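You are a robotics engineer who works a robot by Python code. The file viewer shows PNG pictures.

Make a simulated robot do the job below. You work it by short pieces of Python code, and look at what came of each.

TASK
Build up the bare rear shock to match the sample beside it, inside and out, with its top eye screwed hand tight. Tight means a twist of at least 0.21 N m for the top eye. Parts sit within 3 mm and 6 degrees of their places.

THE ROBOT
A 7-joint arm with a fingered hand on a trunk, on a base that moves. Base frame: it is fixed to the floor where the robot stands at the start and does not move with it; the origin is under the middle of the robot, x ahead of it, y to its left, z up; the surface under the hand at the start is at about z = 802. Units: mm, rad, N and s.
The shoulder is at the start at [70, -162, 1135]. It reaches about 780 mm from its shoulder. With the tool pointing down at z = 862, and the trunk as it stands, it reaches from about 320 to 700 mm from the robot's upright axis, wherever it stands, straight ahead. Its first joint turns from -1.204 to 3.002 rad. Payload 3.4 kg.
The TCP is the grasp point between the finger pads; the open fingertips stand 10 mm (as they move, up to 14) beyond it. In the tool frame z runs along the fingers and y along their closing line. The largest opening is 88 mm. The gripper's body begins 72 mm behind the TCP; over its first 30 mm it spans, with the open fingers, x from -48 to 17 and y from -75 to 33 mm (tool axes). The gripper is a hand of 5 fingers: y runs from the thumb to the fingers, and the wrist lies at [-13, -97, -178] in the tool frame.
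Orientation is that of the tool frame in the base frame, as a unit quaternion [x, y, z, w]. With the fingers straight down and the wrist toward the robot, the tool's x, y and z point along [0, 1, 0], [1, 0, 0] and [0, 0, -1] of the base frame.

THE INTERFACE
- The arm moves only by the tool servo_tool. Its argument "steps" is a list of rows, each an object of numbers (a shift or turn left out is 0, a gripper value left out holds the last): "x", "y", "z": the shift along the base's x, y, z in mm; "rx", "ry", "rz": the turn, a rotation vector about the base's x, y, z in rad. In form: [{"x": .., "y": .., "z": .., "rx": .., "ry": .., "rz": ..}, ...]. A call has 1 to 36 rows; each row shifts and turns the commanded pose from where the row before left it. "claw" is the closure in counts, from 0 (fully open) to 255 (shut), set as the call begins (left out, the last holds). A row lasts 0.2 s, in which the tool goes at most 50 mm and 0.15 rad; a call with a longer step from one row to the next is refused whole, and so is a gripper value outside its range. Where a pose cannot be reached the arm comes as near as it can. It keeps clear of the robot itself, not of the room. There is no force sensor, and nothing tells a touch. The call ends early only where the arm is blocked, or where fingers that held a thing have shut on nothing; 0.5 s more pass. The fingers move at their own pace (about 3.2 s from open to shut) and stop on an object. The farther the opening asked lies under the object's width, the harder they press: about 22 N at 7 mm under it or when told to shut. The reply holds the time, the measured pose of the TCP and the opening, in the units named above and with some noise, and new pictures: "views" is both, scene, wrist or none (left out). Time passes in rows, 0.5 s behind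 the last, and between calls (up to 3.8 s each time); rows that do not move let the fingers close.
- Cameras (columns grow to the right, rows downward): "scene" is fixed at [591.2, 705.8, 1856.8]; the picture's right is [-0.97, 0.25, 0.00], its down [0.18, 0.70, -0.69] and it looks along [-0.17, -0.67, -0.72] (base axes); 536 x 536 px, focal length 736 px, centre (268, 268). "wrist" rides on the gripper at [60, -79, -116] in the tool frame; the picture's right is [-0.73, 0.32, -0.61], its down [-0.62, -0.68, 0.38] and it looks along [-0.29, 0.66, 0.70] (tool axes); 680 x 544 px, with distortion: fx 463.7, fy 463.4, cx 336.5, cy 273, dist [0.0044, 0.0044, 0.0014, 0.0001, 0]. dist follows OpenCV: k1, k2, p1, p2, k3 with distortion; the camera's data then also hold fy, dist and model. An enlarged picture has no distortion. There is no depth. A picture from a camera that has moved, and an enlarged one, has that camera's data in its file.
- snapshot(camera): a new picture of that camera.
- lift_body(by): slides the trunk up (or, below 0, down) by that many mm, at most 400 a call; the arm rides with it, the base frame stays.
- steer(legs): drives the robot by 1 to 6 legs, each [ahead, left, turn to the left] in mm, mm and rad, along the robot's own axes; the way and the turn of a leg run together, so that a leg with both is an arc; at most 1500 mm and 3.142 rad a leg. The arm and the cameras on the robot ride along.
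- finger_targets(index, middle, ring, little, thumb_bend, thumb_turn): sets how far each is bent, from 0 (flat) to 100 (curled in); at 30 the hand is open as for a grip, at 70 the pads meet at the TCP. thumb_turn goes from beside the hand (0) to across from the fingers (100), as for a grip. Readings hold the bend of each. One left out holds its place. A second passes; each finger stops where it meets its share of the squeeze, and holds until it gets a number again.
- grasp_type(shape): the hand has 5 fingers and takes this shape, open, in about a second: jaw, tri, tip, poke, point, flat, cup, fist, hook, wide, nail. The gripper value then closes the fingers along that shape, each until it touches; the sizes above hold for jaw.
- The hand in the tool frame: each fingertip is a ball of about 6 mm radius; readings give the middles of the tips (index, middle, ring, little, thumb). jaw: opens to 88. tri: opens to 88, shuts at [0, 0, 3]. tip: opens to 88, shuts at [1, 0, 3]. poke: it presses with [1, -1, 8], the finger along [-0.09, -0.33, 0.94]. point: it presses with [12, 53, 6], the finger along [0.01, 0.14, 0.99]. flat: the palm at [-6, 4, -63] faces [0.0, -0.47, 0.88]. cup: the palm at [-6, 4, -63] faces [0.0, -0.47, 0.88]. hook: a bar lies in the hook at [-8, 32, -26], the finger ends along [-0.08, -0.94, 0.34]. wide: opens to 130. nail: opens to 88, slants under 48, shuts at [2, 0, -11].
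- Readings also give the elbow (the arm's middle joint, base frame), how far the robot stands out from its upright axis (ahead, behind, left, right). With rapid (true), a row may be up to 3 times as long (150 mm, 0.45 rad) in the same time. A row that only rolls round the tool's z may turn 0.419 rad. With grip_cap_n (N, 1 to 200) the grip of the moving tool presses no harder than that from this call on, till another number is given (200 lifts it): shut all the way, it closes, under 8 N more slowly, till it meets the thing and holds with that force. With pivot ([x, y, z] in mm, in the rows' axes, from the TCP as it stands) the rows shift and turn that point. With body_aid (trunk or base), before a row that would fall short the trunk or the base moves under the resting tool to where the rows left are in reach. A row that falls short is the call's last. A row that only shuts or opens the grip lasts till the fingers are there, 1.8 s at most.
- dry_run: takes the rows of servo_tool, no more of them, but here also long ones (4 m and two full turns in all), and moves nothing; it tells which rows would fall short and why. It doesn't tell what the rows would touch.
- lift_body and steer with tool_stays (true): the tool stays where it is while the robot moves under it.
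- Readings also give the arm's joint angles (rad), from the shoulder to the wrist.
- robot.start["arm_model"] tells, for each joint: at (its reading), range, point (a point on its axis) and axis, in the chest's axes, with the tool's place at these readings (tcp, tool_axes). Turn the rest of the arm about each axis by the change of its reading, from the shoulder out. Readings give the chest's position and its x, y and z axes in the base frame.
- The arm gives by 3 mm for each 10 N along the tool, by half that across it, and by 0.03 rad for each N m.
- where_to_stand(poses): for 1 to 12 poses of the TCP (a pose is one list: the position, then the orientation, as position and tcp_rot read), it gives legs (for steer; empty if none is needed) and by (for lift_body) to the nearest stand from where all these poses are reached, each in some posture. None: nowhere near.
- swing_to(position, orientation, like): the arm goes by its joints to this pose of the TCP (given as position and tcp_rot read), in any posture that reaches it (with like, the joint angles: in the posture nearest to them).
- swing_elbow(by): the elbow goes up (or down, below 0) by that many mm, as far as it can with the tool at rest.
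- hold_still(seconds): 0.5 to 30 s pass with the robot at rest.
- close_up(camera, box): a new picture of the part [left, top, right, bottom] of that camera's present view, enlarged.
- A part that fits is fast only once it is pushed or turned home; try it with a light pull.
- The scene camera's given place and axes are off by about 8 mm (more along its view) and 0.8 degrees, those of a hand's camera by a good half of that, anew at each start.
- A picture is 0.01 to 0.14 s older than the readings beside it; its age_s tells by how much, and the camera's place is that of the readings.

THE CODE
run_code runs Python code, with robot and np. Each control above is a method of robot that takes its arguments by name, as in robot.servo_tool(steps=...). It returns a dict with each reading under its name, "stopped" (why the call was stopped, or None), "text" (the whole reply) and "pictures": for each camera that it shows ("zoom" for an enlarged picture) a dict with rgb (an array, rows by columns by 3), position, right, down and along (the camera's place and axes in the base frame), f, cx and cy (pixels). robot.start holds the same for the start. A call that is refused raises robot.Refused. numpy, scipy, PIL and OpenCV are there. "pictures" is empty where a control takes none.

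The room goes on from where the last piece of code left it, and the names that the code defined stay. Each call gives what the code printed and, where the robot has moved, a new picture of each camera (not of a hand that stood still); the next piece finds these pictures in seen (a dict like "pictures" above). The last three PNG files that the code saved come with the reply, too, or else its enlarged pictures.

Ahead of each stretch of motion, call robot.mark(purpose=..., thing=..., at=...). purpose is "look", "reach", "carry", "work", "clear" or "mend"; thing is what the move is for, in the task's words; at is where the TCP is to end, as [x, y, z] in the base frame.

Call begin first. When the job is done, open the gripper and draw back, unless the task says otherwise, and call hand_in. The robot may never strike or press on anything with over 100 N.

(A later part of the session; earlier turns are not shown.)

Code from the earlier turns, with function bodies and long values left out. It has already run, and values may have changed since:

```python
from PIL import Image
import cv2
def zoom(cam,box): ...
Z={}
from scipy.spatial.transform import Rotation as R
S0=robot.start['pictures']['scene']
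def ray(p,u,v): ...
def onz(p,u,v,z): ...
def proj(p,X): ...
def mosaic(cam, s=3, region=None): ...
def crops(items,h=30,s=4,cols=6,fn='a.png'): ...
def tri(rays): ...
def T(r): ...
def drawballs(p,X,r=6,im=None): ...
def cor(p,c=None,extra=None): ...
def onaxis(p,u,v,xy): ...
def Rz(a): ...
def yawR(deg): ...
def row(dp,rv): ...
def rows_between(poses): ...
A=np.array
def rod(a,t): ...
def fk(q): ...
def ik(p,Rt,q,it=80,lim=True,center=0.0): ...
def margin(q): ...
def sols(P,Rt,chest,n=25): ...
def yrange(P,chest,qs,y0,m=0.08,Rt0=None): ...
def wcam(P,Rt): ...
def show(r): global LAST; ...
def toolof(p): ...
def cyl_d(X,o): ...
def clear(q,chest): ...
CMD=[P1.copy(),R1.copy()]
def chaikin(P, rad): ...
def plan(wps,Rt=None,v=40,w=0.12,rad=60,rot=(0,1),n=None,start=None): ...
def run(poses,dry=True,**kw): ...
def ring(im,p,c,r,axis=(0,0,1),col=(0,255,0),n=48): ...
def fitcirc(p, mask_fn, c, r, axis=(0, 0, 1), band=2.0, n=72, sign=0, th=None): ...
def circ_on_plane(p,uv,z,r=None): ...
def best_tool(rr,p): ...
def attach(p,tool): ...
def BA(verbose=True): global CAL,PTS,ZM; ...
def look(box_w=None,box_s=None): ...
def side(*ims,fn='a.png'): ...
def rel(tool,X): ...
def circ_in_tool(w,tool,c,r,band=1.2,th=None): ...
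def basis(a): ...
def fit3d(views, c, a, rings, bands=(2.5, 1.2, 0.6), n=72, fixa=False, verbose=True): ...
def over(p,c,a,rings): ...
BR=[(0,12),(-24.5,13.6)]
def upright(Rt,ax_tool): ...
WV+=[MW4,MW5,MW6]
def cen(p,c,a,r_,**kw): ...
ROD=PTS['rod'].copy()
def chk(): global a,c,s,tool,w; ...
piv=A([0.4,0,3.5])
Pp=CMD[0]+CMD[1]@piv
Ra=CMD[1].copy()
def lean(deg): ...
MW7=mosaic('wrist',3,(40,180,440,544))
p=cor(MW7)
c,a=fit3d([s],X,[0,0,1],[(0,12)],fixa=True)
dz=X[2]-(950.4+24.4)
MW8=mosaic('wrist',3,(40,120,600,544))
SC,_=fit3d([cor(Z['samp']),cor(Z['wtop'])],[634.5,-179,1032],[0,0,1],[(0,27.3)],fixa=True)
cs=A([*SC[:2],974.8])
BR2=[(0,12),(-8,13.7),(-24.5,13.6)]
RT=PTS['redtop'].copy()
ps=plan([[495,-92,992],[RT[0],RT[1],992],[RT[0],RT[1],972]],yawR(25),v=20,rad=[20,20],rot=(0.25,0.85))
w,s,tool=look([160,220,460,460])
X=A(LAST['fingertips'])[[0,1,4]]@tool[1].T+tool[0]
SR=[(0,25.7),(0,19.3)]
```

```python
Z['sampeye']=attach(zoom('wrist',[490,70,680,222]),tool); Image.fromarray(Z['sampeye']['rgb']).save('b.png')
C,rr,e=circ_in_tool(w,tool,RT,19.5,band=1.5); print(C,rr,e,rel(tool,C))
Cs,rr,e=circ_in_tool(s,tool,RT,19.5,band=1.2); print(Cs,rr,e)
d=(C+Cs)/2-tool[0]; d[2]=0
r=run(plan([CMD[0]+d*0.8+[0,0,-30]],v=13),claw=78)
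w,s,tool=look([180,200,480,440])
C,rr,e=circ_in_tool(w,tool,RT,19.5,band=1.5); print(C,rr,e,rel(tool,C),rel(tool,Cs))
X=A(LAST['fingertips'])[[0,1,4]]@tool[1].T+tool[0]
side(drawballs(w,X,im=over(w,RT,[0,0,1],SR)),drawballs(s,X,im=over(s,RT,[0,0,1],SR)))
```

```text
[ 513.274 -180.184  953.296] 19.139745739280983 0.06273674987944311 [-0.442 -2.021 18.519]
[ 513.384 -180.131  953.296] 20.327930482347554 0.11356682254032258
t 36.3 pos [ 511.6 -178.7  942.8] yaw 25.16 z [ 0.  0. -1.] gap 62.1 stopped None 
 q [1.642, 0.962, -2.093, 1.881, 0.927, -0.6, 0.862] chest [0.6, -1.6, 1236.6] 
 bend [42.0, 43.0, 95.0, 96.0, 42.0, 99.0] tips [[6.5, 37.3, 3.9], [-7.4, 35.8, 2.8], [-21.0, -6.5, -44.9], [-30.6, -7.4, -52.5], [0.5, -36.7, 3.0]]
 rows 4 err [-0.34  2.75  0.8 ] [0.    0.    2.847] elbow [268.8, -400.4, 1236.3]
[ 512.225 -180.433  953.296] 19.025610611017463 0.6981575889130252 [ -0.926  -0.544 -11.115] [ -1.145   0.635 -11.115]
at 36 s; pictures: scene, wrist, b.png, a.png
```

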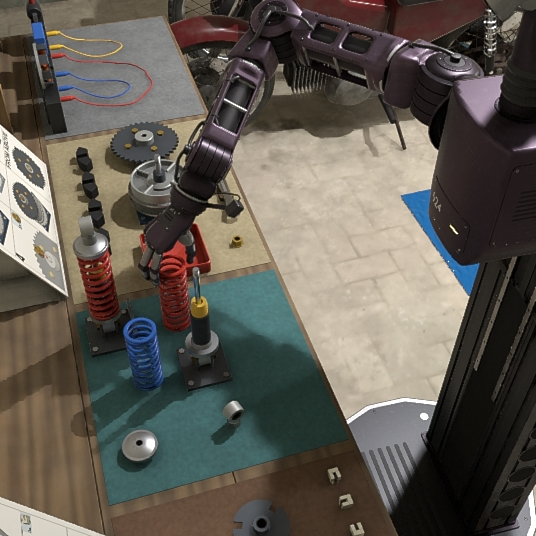

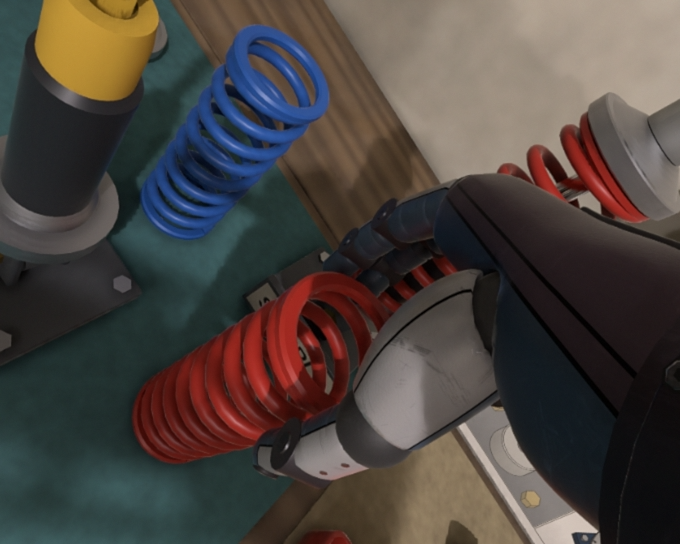

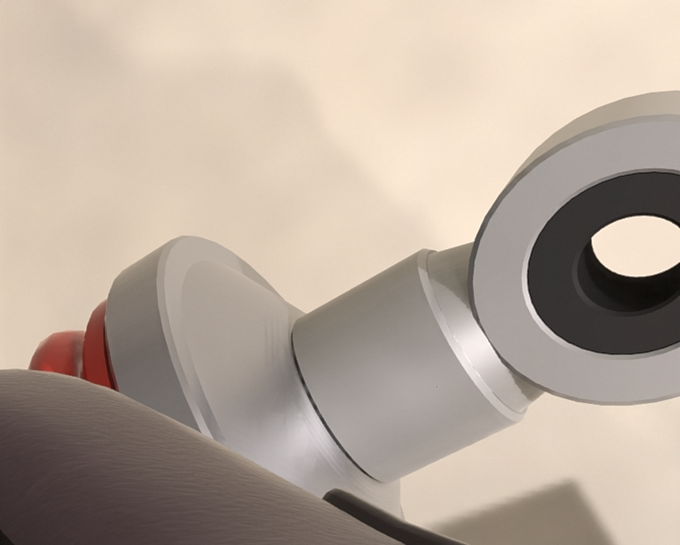

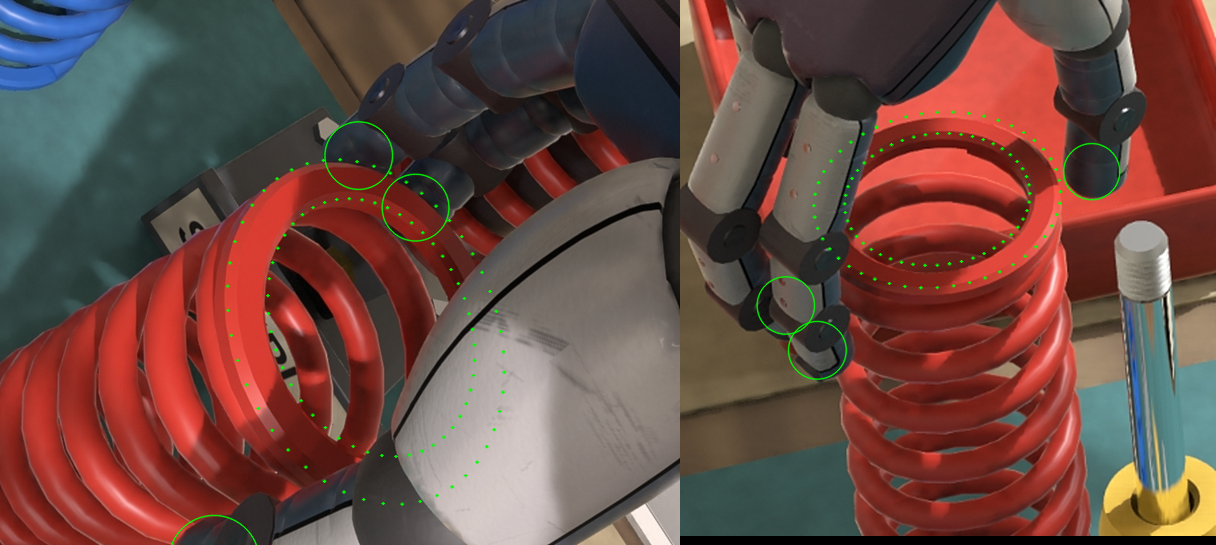

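```python
r=run([tuple(CMD)],dry=False,claw=118,grip_cap_n=7.8)
w,s,tool=look([180,220,480,460])
X=A(LAST['fingertips'])[[0,1,4]]@tool[1].T+tool[0]
side(over(w,RT,[0,0,1],SR),over(s,RT,[0,0,1],SR)); print(rel(tool,RT))
```

```text
t 37.7 pos [ 511.8 -178.7  942.9] yaw 25.00 z [ 0.  0. -1.] gap 47.6 stopped None 
 q [1.641, 0.962, -2.093, 1.881, 0.927, -0.6, 0.862] chest [0.7, -1.5, 1236.6] 
 bend [48.0, 48.0, 95.0, 97.0, 48.0, 100.0] tips [[8.2, 29.5, 3.3], [-7.3, 30.4, 4.3], [-21.4, -6.1, -46.8], [-30.6, -7.4, -52.5], [0.4, -31.3, 2.8]]
 rows 1 err [-0.14  2.75  0.9 ] [0.    0.    0.085] elbow [268.8, -400.4, 1236.3]
[ -1.292   0.132 -11.039]
at 38 s; pictures: scene, wrist, a.png
```

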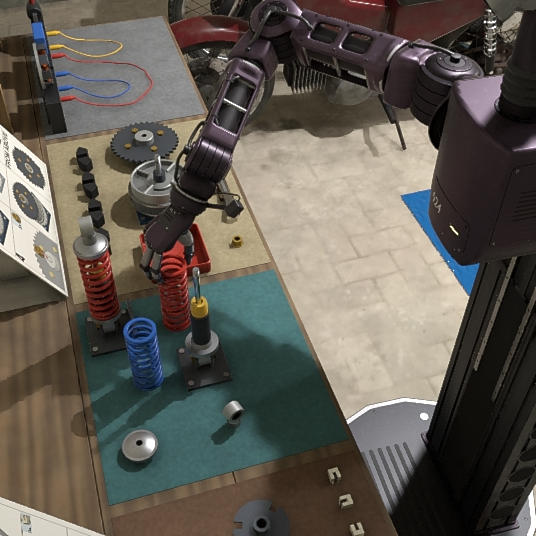

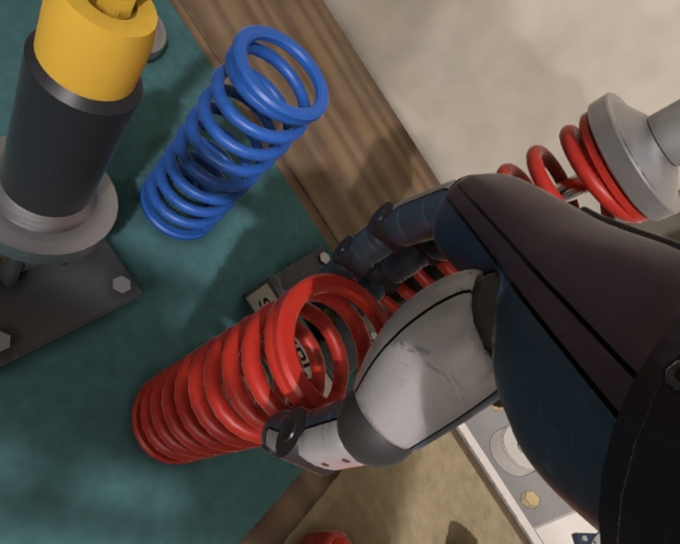

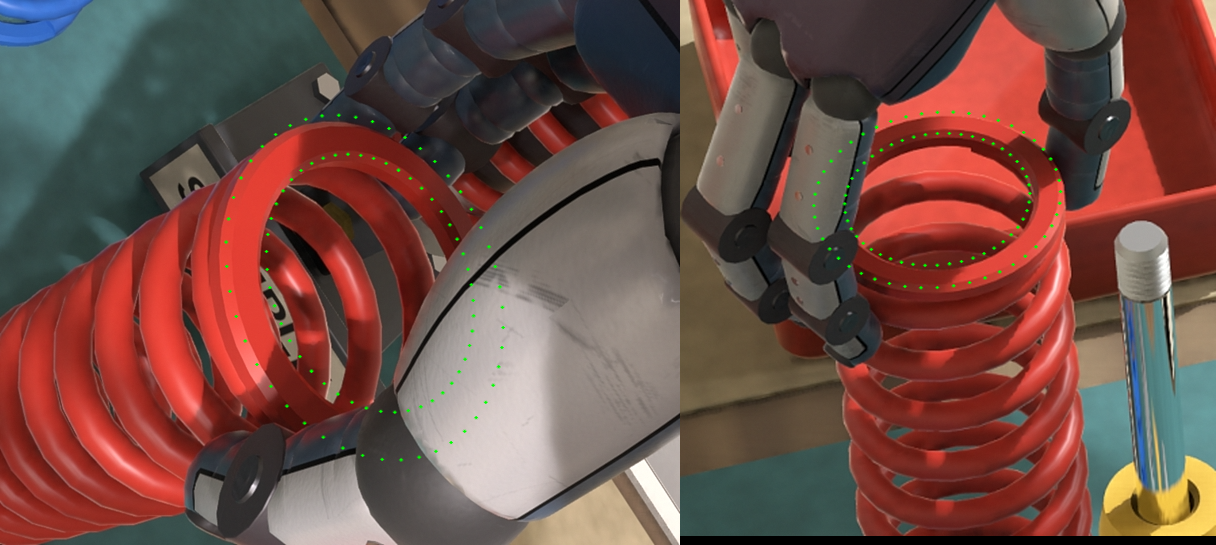

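```python
robot.mark(purpose='carry',thing='red spring',at=[485.3,-68.7,1011])
Pg=CMD[0].copy()
r=run([(Pg,CMD[1]),(Pg,CMD[1]),(Pg+[0,0,2],CMD[1]),(Pg+[0,0,5],CMD[1]),(Pg+[0,0,8],CMD[1])],claw=129)
ST=rel(tool,RT)
w,s,tool=look([180,220,480,460],[130,245,220,335]); c=tool[0]+tool[1]@ST
side(over(w,c,[0,0,1],SR),over(s,c,[0,0,1],SR+[(-151,25.7)]))
```

```text
t 39.4 pos [ 511.5 -181.6  948.2] yaw 25.00 z [-0.002  0.001 -1.   ] gap 44.6 stopped None 
 q [1.66, 0.965, -2.093, 1.887, 0.955, -0.609, 0.845] chest [2.1, -2.5, 1236.9] 
 bend [49.0, 49.0, 98.0, 99.0, 49.0, 100.0] tips [[8.1, 28.6, 4.0], [-6.7, 28.9, 4.2], [-21.3, -4.8, -49.7], [-30.9, -6.5, -55.1], [0.0, -28.2, 3.1]]
 rows 5 err [-0.44 -0.15 -1.8 ] [1.075 1.688 0.085] elbow [265.0, -399.6, 1243.2]
at 39 s; pictures: scene, wrist, a.png
```

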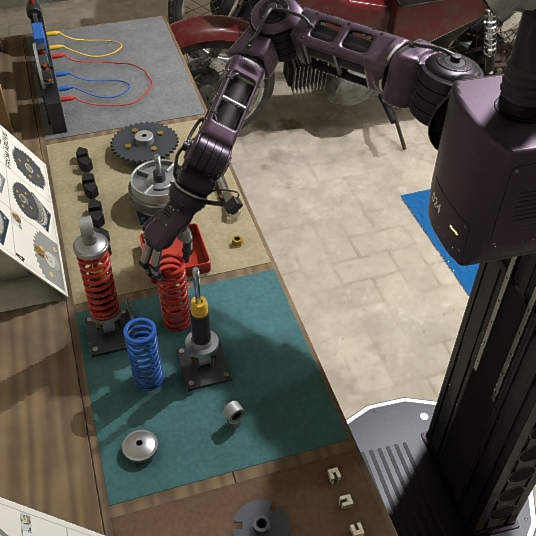

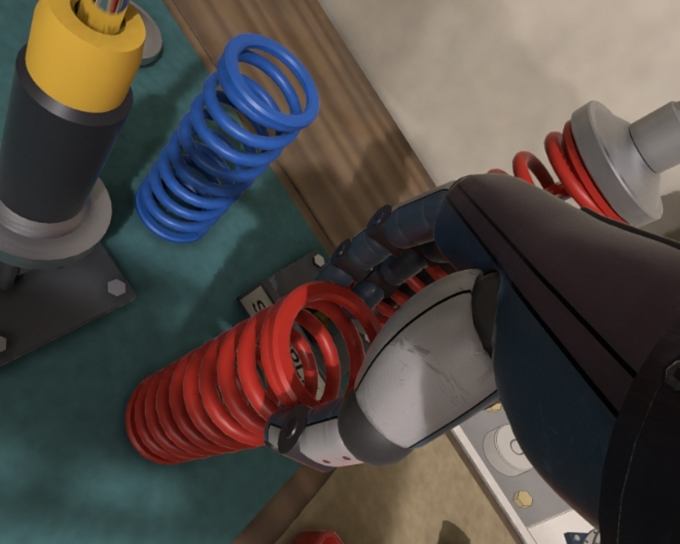

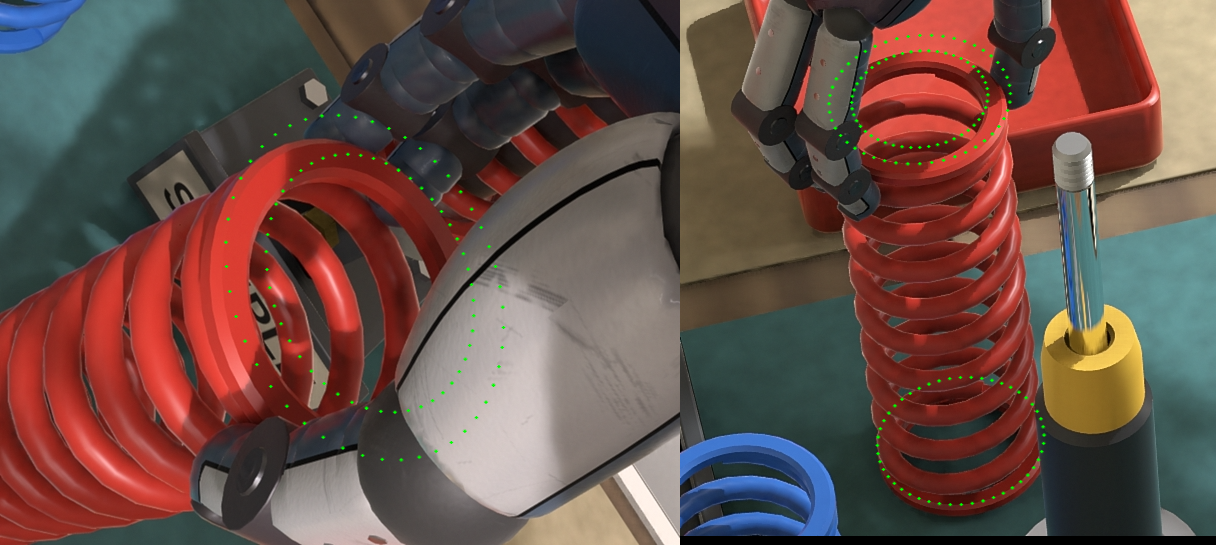

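```python
a1=zoom('wrist',[295,235,408,325]); a2=zoom('wrist',[240,375,353,465]); a3=zoom('scene',[145,245,197,297])
side(a1['rgb'],a2['rgb']); Image.fromarray(cv2.resize(a3['rgb'],None,fx=1.7,fy=1.7,interpolation=cv2.INTER_CUBIC)).save('b.png')
c,a=fit3d([w,s],RT,[0,0,1],[(0,19.6),(0,24.8)]); print(rel(tool,c))
side(over(w,c,a,SR),over(s,c,a,SR+[(-151,25.7)]),fn='c.png')
```

```text
fit c [ 514.478 -182.547  952.168] axis deg [0.292 1.452] med 0.368 inl 0.26
[-2.439  0.973 -4.268]
at 39 s; pictures: a.png, b.png, c.png
```

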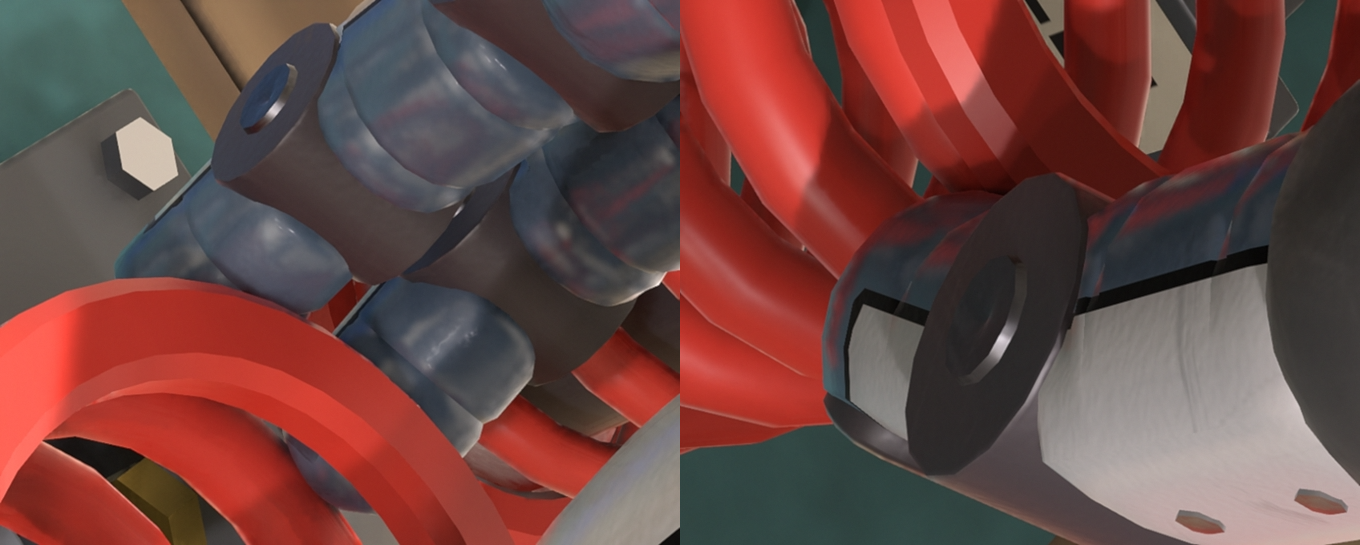

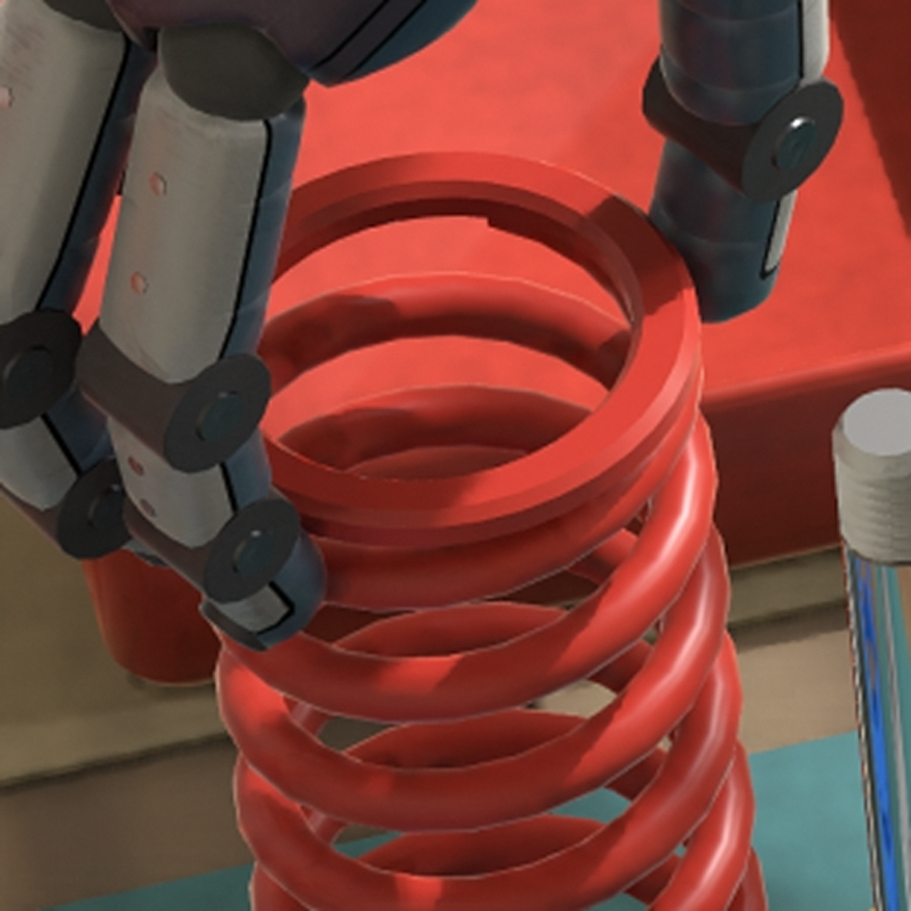

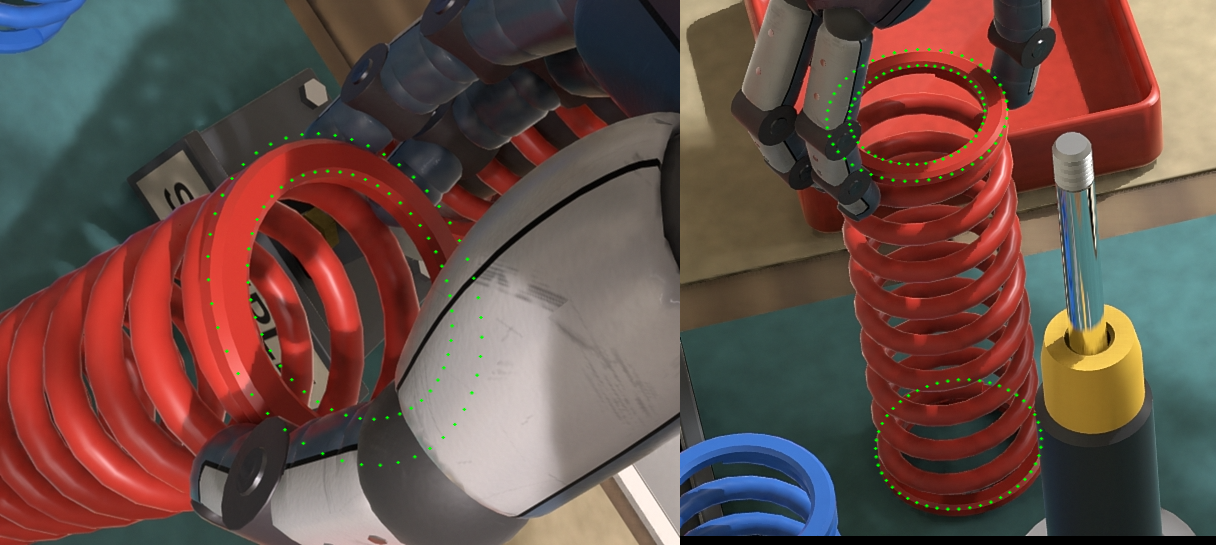

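```python
zr=zoom('scene',[130,250,220,340])
def shift(a,b,box,m=25):
    x0,y0,x1,y1=box; f=lambda im:(im[...,0].astype(np.float32)-im[...,1])/(im.sum(-1)+30.)
    res=cv2.matchTemplate(f(b)[y0-m:y1+m,x0-m:x1+m].astype(np.float32),f(a)[y0:y1,x0:x1].astype(np.float32),cv2.TM_CCOEFF_NORMED)
    j,i=np.unravel_index(res.argmax(),res.shape); return i-m,j-m,res.max()
for box in((220,110,330,190),(190,240,340,330),(190,400,340,500)): print(box,shift(Z['red']['rgb'],zr['rgb'],box))
side(Z['red']['rgb'],zr['rgb'])
print(LAST['text'])
```

```text
(220, 110, 330, 190) (np.int64(-4), np.int64(-7), np.float32(0.69126165))
(190, 240, 340, 330) (np.int64(-3), np.int64(-3), np.float32(0.7390472))
(190, 400, 340, 500) (np.int64(0), np.int64(-1), np.float32(0.9840477))
clock: 39.4
position: [511.5, -181.6, 948.2]
tcp_rot: [0.537, 0.843, 0.0, -0.001]
finger_gap: 44.6
shape: tri
bend: [49.0, 49.0, 98.0, 99.0, 49.0, 100.0]
fingertips: [[8.1, 28.6, 4.0], [-6.7, 28.9, 4.2], [-21.3, -4.8, -49.7], [-30.9, -6.5, -55.1], [0.0, -28.2, 3.1]]
joint angles: [1.66, 0.965, -2.093, 1.887, 0.955, -0.609, 0.845]
elbow: [265.0, -399.6, 1243.2]
joints allow a turn about the tool's z of: [2.269, -0.175]
trunk travel left (down, up): [-722.0, 218.0]
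robot x, y, heading: [-3.6, -3.0, -0.003]
stands out: [571.0, 261.0, 261.0, 478.0]
chest position: [2.1, -2.5, 1236.9]
chest axes: [[1.0, 0.0, -0.0012], [0.0, 1.0, 0.002], [0.0012, -0.002, 1.0]]
at 39 s; pictures: a.png
```

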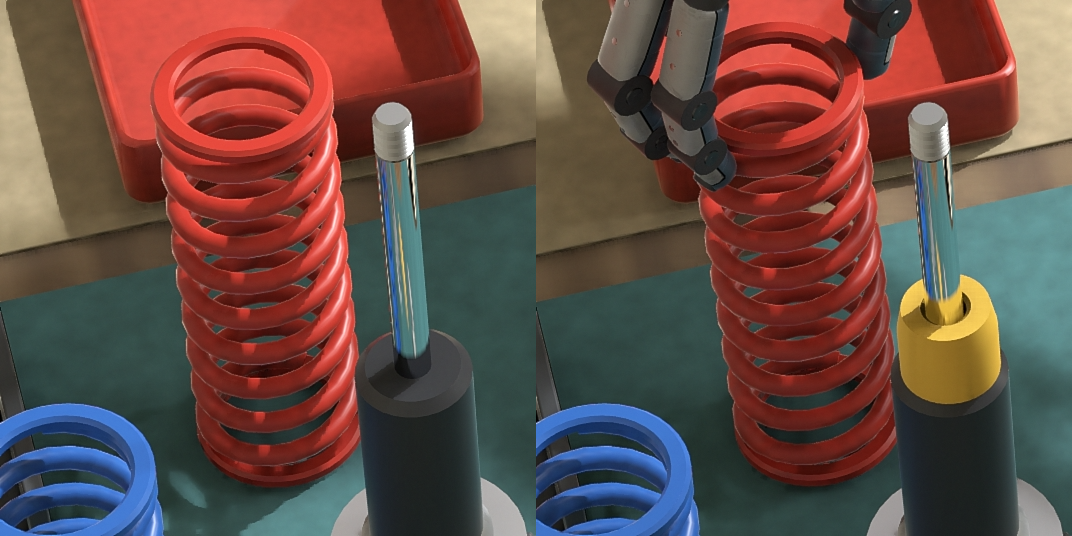

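```python
w_prev=w; zr0=zr
Pg=CMD[0].copy()
r=run([(Pg+[0,0.5,2],CMD[1]),(Pg+[0,1,4],CMD[1])])
w,s,tool=look([180,220,480,460],[130,245,220,335])
zr=zoom('scene',[130,250,220,340])
for box in((220,110,330,190),(190,240,340,330),(190,400,340,500)): print(box,shift(zr0['rgb'],zr['rgb'],box))
side(zr0['rgb'],zr['rgb']); side(w_prev['rgb'],w['rgb'],fn='b.png')
```

```text
t 40.3 pos [ 513.5 -179.2  951.6] yaw 25.00 z [-0.002  0.001 -1.   ] gap 44.2 stopped None 
 q [1.67, 0.969, -2.091, 1.894, 0.963, -0.616, 0.84] chest [2.1, -2.5, 1237.0] 
 bend [50.0, 49.0, 98.0, 99.0, 50.0, 100.0] tips [[8.1, 27.8, 3.4], [-6.7, 28.9, 4.2], [-20.6, -5.0, -50.8], [-31.4, -6.4, -56.0], [-0.3, -29.0, 2.1]]
 rows 2 err [ 1.56  1.25 -2.4 ] [1.075 1.688 0.085] elbow [263.9, -403.5, 1239.0]
(220, 110, 330, 190) (np.int64(-1), np.int64(-9), np.float32(0.82567334))
(190, 240, 340, 330) (np.int64(-1), np.int64(-5), np.float32(0.8345874))
(190, 400, 340, 500) (np.int64(-1), np.int64(-2), np.float32(0.9823561))
at 40 s; pictures: scene, wrist, a.png, b.png
```

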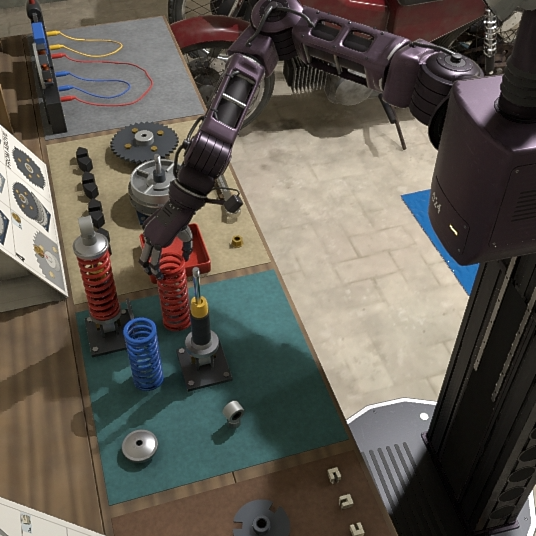

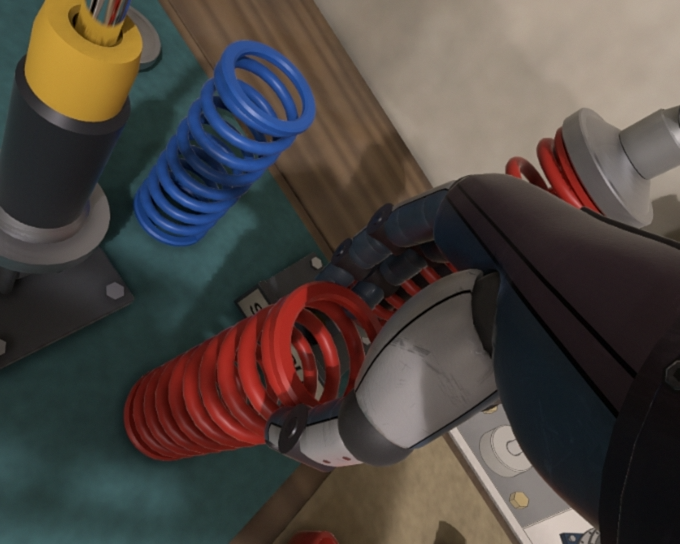

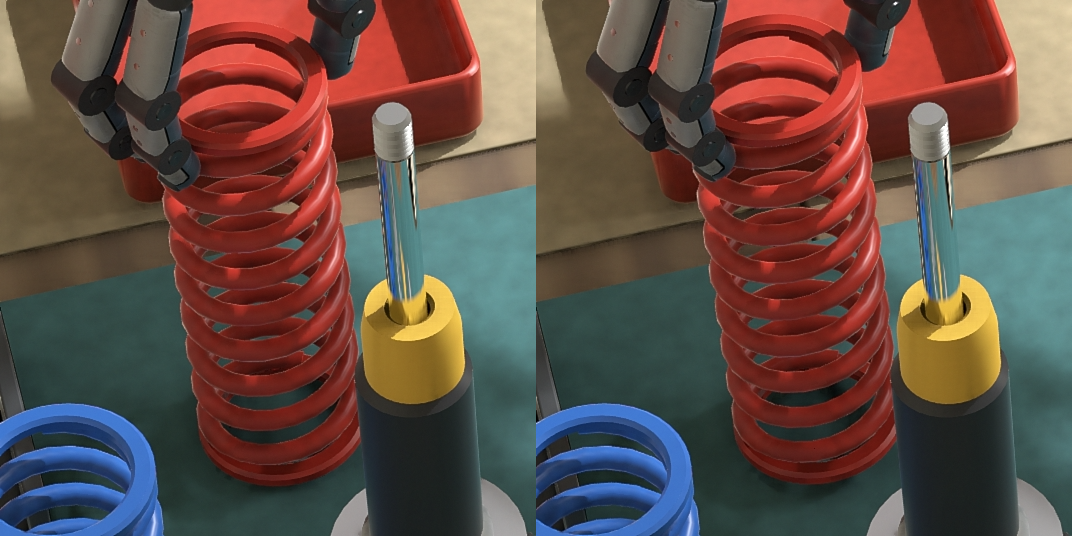

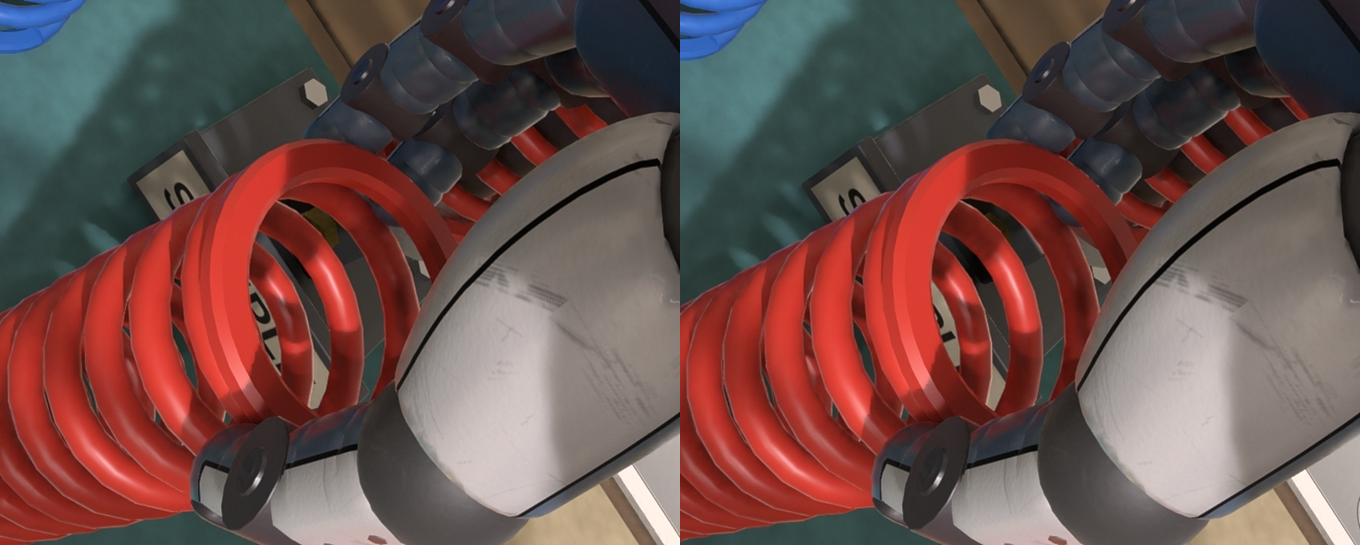

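```python
w_prev=w; zr0=zr
r=run(plan([CMD[0]+[0,0,14]],v=6))
w,s,tool=look([180,220,480,460],[130,240,220,330])
zr=zoom('scene',[130,250,220,340])
for box in((220,110,330,190),(190,240,340,330),(190,400,340,480)): print(box,shift(zr0['rgb'],zr['rgb'],box,m=50))
print(shift(w_prev['rgb'],w['rgb'],(170,130,330,300)))
side(zr0['rgb'],zr['rgb']); side(w_prev['rgb'],w['rgb'],fn='b.png')
```

```text
t 41.6 pos [ 512.9 -178.5  967.4] yaw 25.16 z [-0.002  0.001 -1.   ] gap 44.0 stopped None 
 q [1.709, 0.981, -2.087, 1.913, 1.014, -0.639, 0.806] chest [2.1, -2.6, 1237.0] 
 bend [50.0, 49.0, 99.0, 100.0, 50.0, 100.0] tips [[7.1, 27.7, 3.7], [-6.4, 28.8, 3.6], [-20.6, -5.0, -50.8], [-31.4, -6.4, -56.0], [-1.5, -28.6, 2.2]]
 rows 4 err [ 0.96  1.95 -0.6 ] [1.075 1.687 2.847] elbow [261.6, -402.9, 1250.1]
(220, 110, 330, 190) (np.int64(-4), np.int64(-39), np.float32(0.86527604))
(190, 240, 340, 330) (np.int64(-6), np.int64(-39), np.float32(0.90590996))
(190, 400, 340, 480) (np.int64(-8), np.int64(-38), np.float32(0.986666))
(np.int64(2), np.int64(0), np.float32(0.9770349))
at 42 s; pictures: scene, wrist, a.png, b.png
```

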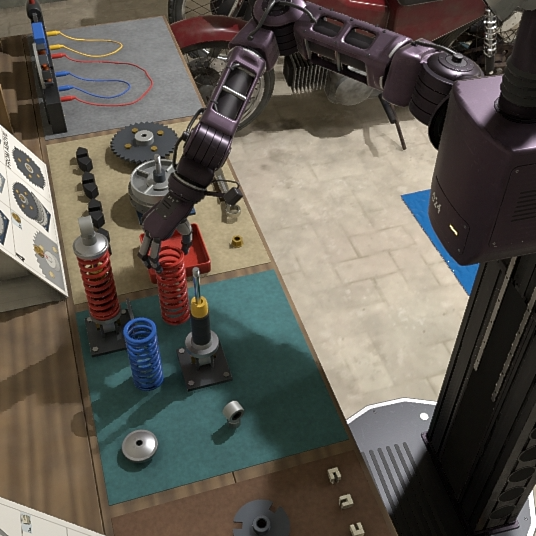

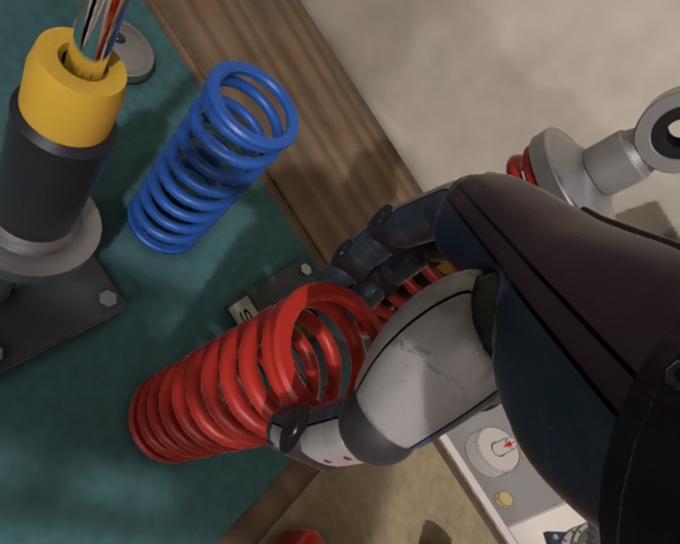

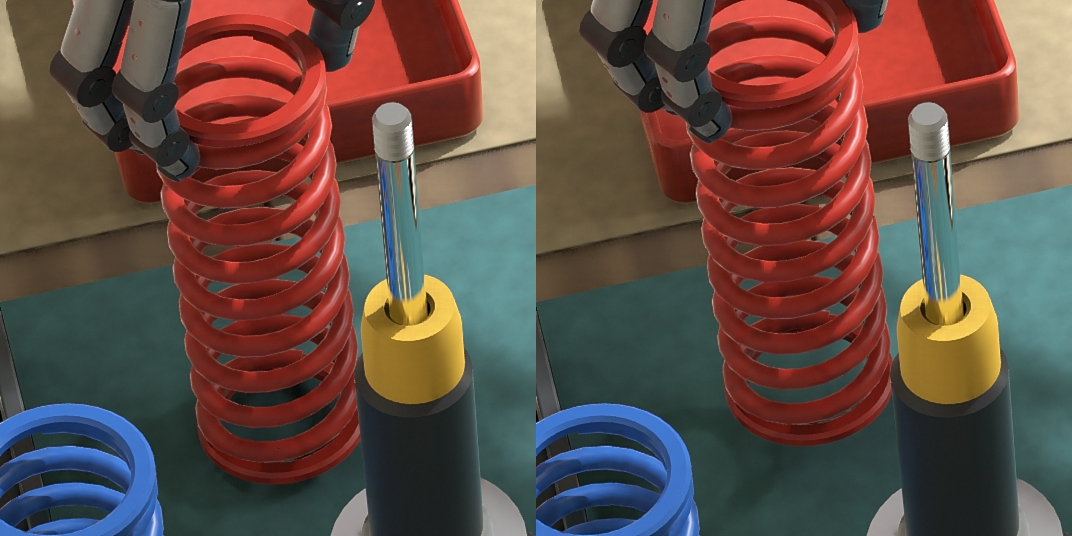

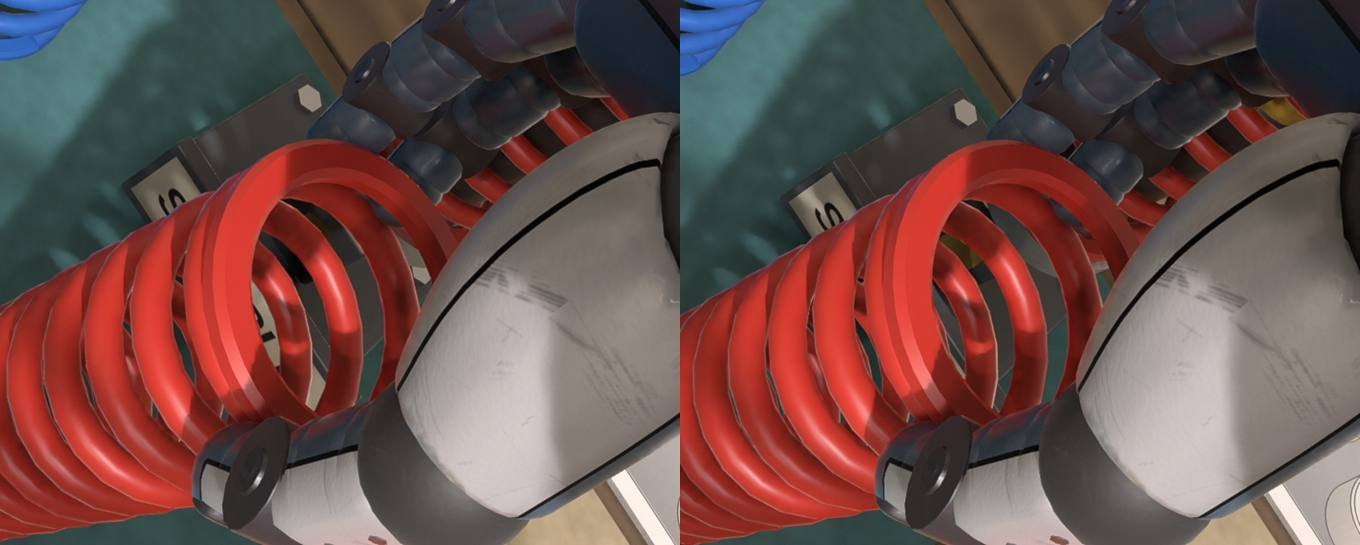

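```python
w_prev=w
r=run(plan([CMD[0]+[0,0,100]],v=25))
w,s,tool=look([180,220,480,460],[115,190,235,310])
sh=shift(w_prev['rgb'],w['rgb'],(170,130,330,300)); print(sh)
if abs(sh[0])<=4 and abs(sh[1])<=4 and r['finger_gap']>43.2:
    ST=A([-1.5,0,-4.2]); Pt=ROD+[0,0,151.3+10]-CMD[1]@ST-[0.8,1.2,0]
    r=run(plan([[CMD[0][0],CMD[0][1],1222],[Pt[0],Pt[1],1222],Pt],v=24,rad=[40,17]))
    w,s,tool=look([180,220,480,460],[130,150,270,290])
    print(shift(w_prev['rgb'],w['rgb'],(170,130,330,300)))
side(w['rgb'],s['rgb'])
```

```text
t 43.5 pos [ 512.9 -179.4 1068.8] yaw 25.00 z [ 0.  0. -1.] gap 41.6 stopped None 
 q [1.976, 1.012, -2.061, 1.965, 1.34, -0.801, 0.632] chest [0.7, -2.3, 1234.9] 
 bend [51.0, 51.0, 97.0, 98.0, 51.0, 100.0] tips [[8.2, 25.5, 3.9], [-6.9, 27.2, 2.8], [-21.1, -6.1, -48.7], [-30.9, -7.4, -53.5], [0.1, -26.7, 2.8]]
 rows 6 err [0.96 1.05 0.8 ] [0.    0.    0.085] elbow [246.7, -408.9, 1294.6]
(np.int64(-6), np.int64(9), np.float32(0.6056877))
at 44 s; pictures: scene, wrist, a.png
```

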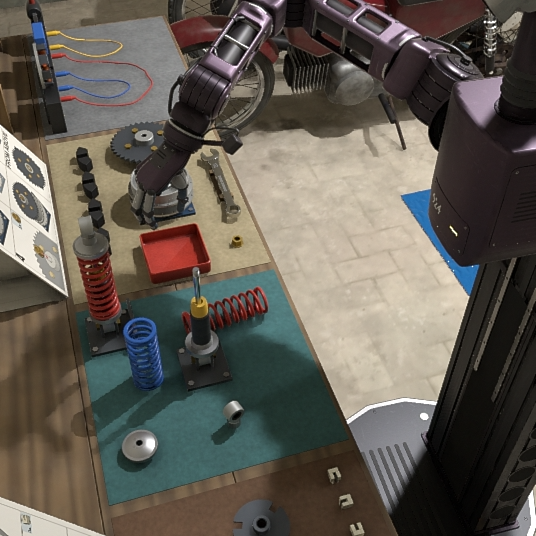

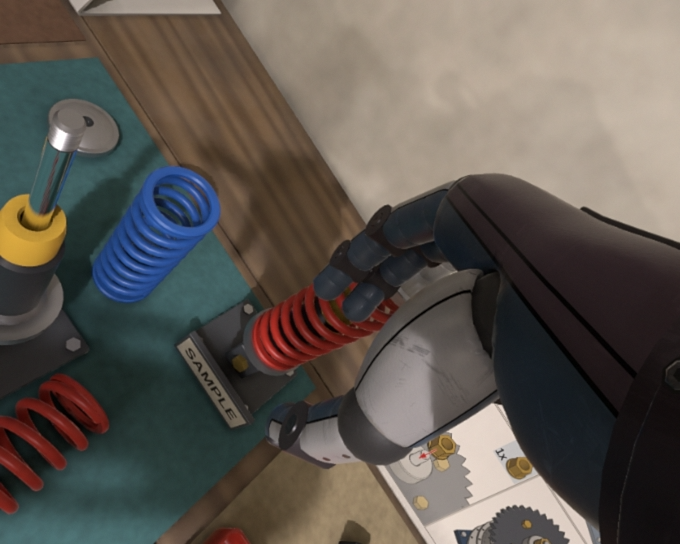

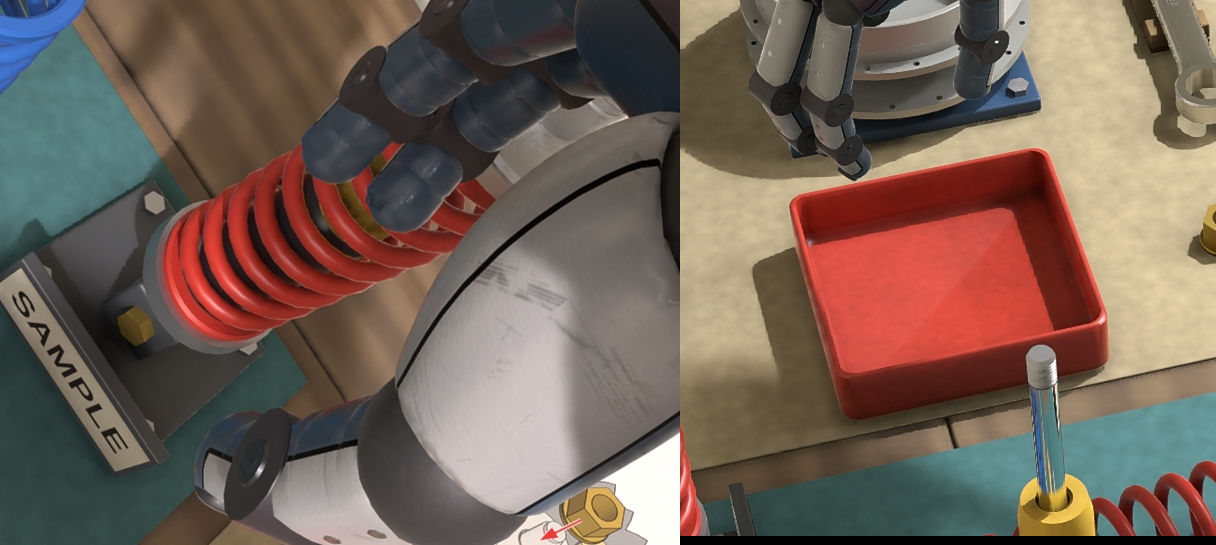

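```python
sn=robot.snapshot(camera='scene'); print(sn['text'],sn.keys())
Z['lie']=zoom('scene',[170,250,290,370])
MW9=mosaic('wrist',3,(0,60,340,544)); attach(MW9,best_tool(LAST,MW9))
side(Z['lie']['rgb'],MW9['rgb'][950:1632,:600])
d=np.abs(cv2.GaussianBlur(sn['pictures']['scene']['rgb'],(0,0),1).astype(int)-cv2.GaussianBlur(S0['rgb'],(0,0),1)).max(-1)
side(sn['pictures']['scene']['rgb'],np.dstack([np.clip(d*3,0,255).astype(np.uint8)]*3),fn='b.png')
```

```text
taken dict_keys(['stopped', 'text', 'taken', 'pictures'])
at 44 s; pictures: a.png, b.png
```

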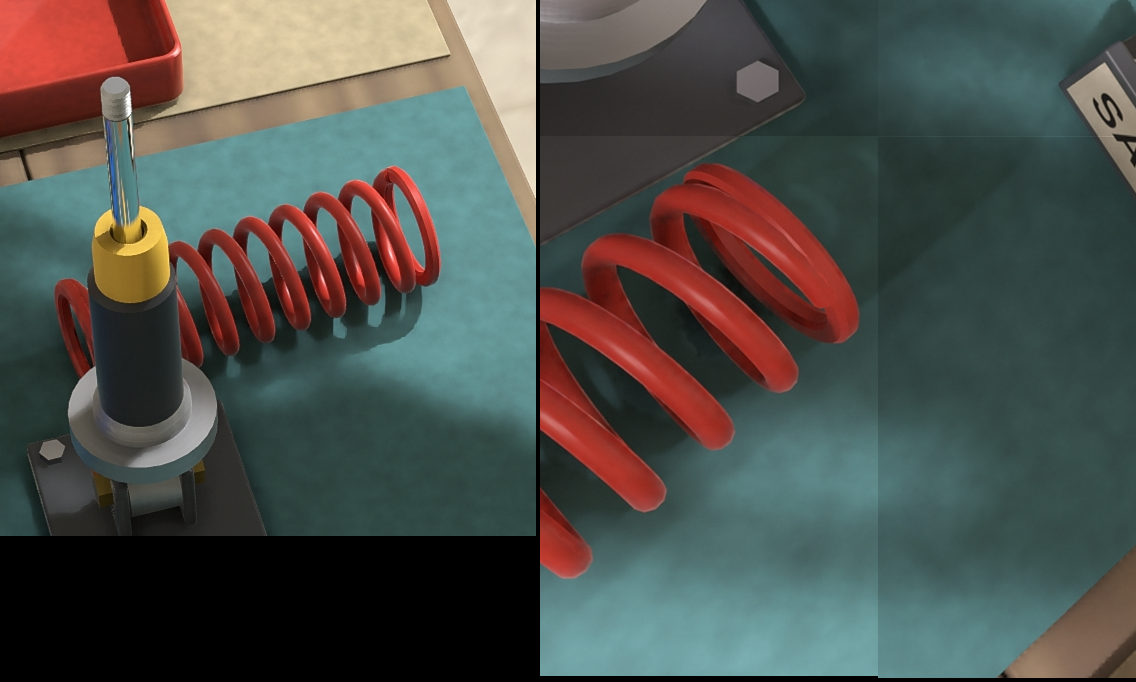

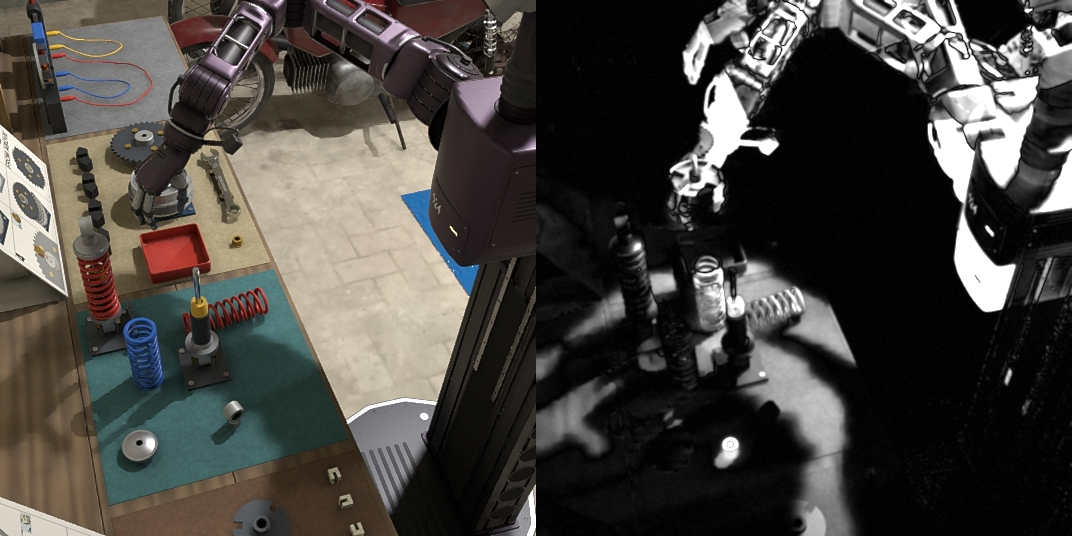

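```python
robot.mark(purpose='mend',thing='red spring',at=[425,-165,820])
show(robot.hold_still(seconds=0.5))
Z['lie2']=zoom('scene',[170,250,290,370])
side(Z['lie']['rgb'],Z['lie2']['rgb'])
print(shift(Z['lie']['rgb'],Z['lie2']['rgb'],(230,170,440,340),m=60))
p=cor(Z['lie']); print(onz(p,413,226,ZM+25.7),onz(cor(MW9),778-536,950+252,ZM+25.7))
```

```text
t 44.7 pos [ 512.8 -180.8 1067. ] yaw 25.00 z [ 0.  0. -1.] gap 42.7 stopped None 
 q [1.976, 1.012, -2.061, 1.965, 1.34, -0.801, 0.634] chest [1.0, -2.3, 1234.9] 
 bend [51.0, 51.0, 95.0, 96.0, 51.0, 100.0] tips [[7.9, 27.0, 4.6], [-6.9, 27.2, 2.8], [-20.4, -5.6, -46.8], [-31.3, -7.4, -51.8], [-0.7, -28.3, 1.4]]
(np.int64(0), np.int64(0), np.float32(0.9996453))
[ 353.982 -170.823  827.758] [ 500.903 -142.653  827.758]
at 45 s; pictures: scene, wrist, a.png
```

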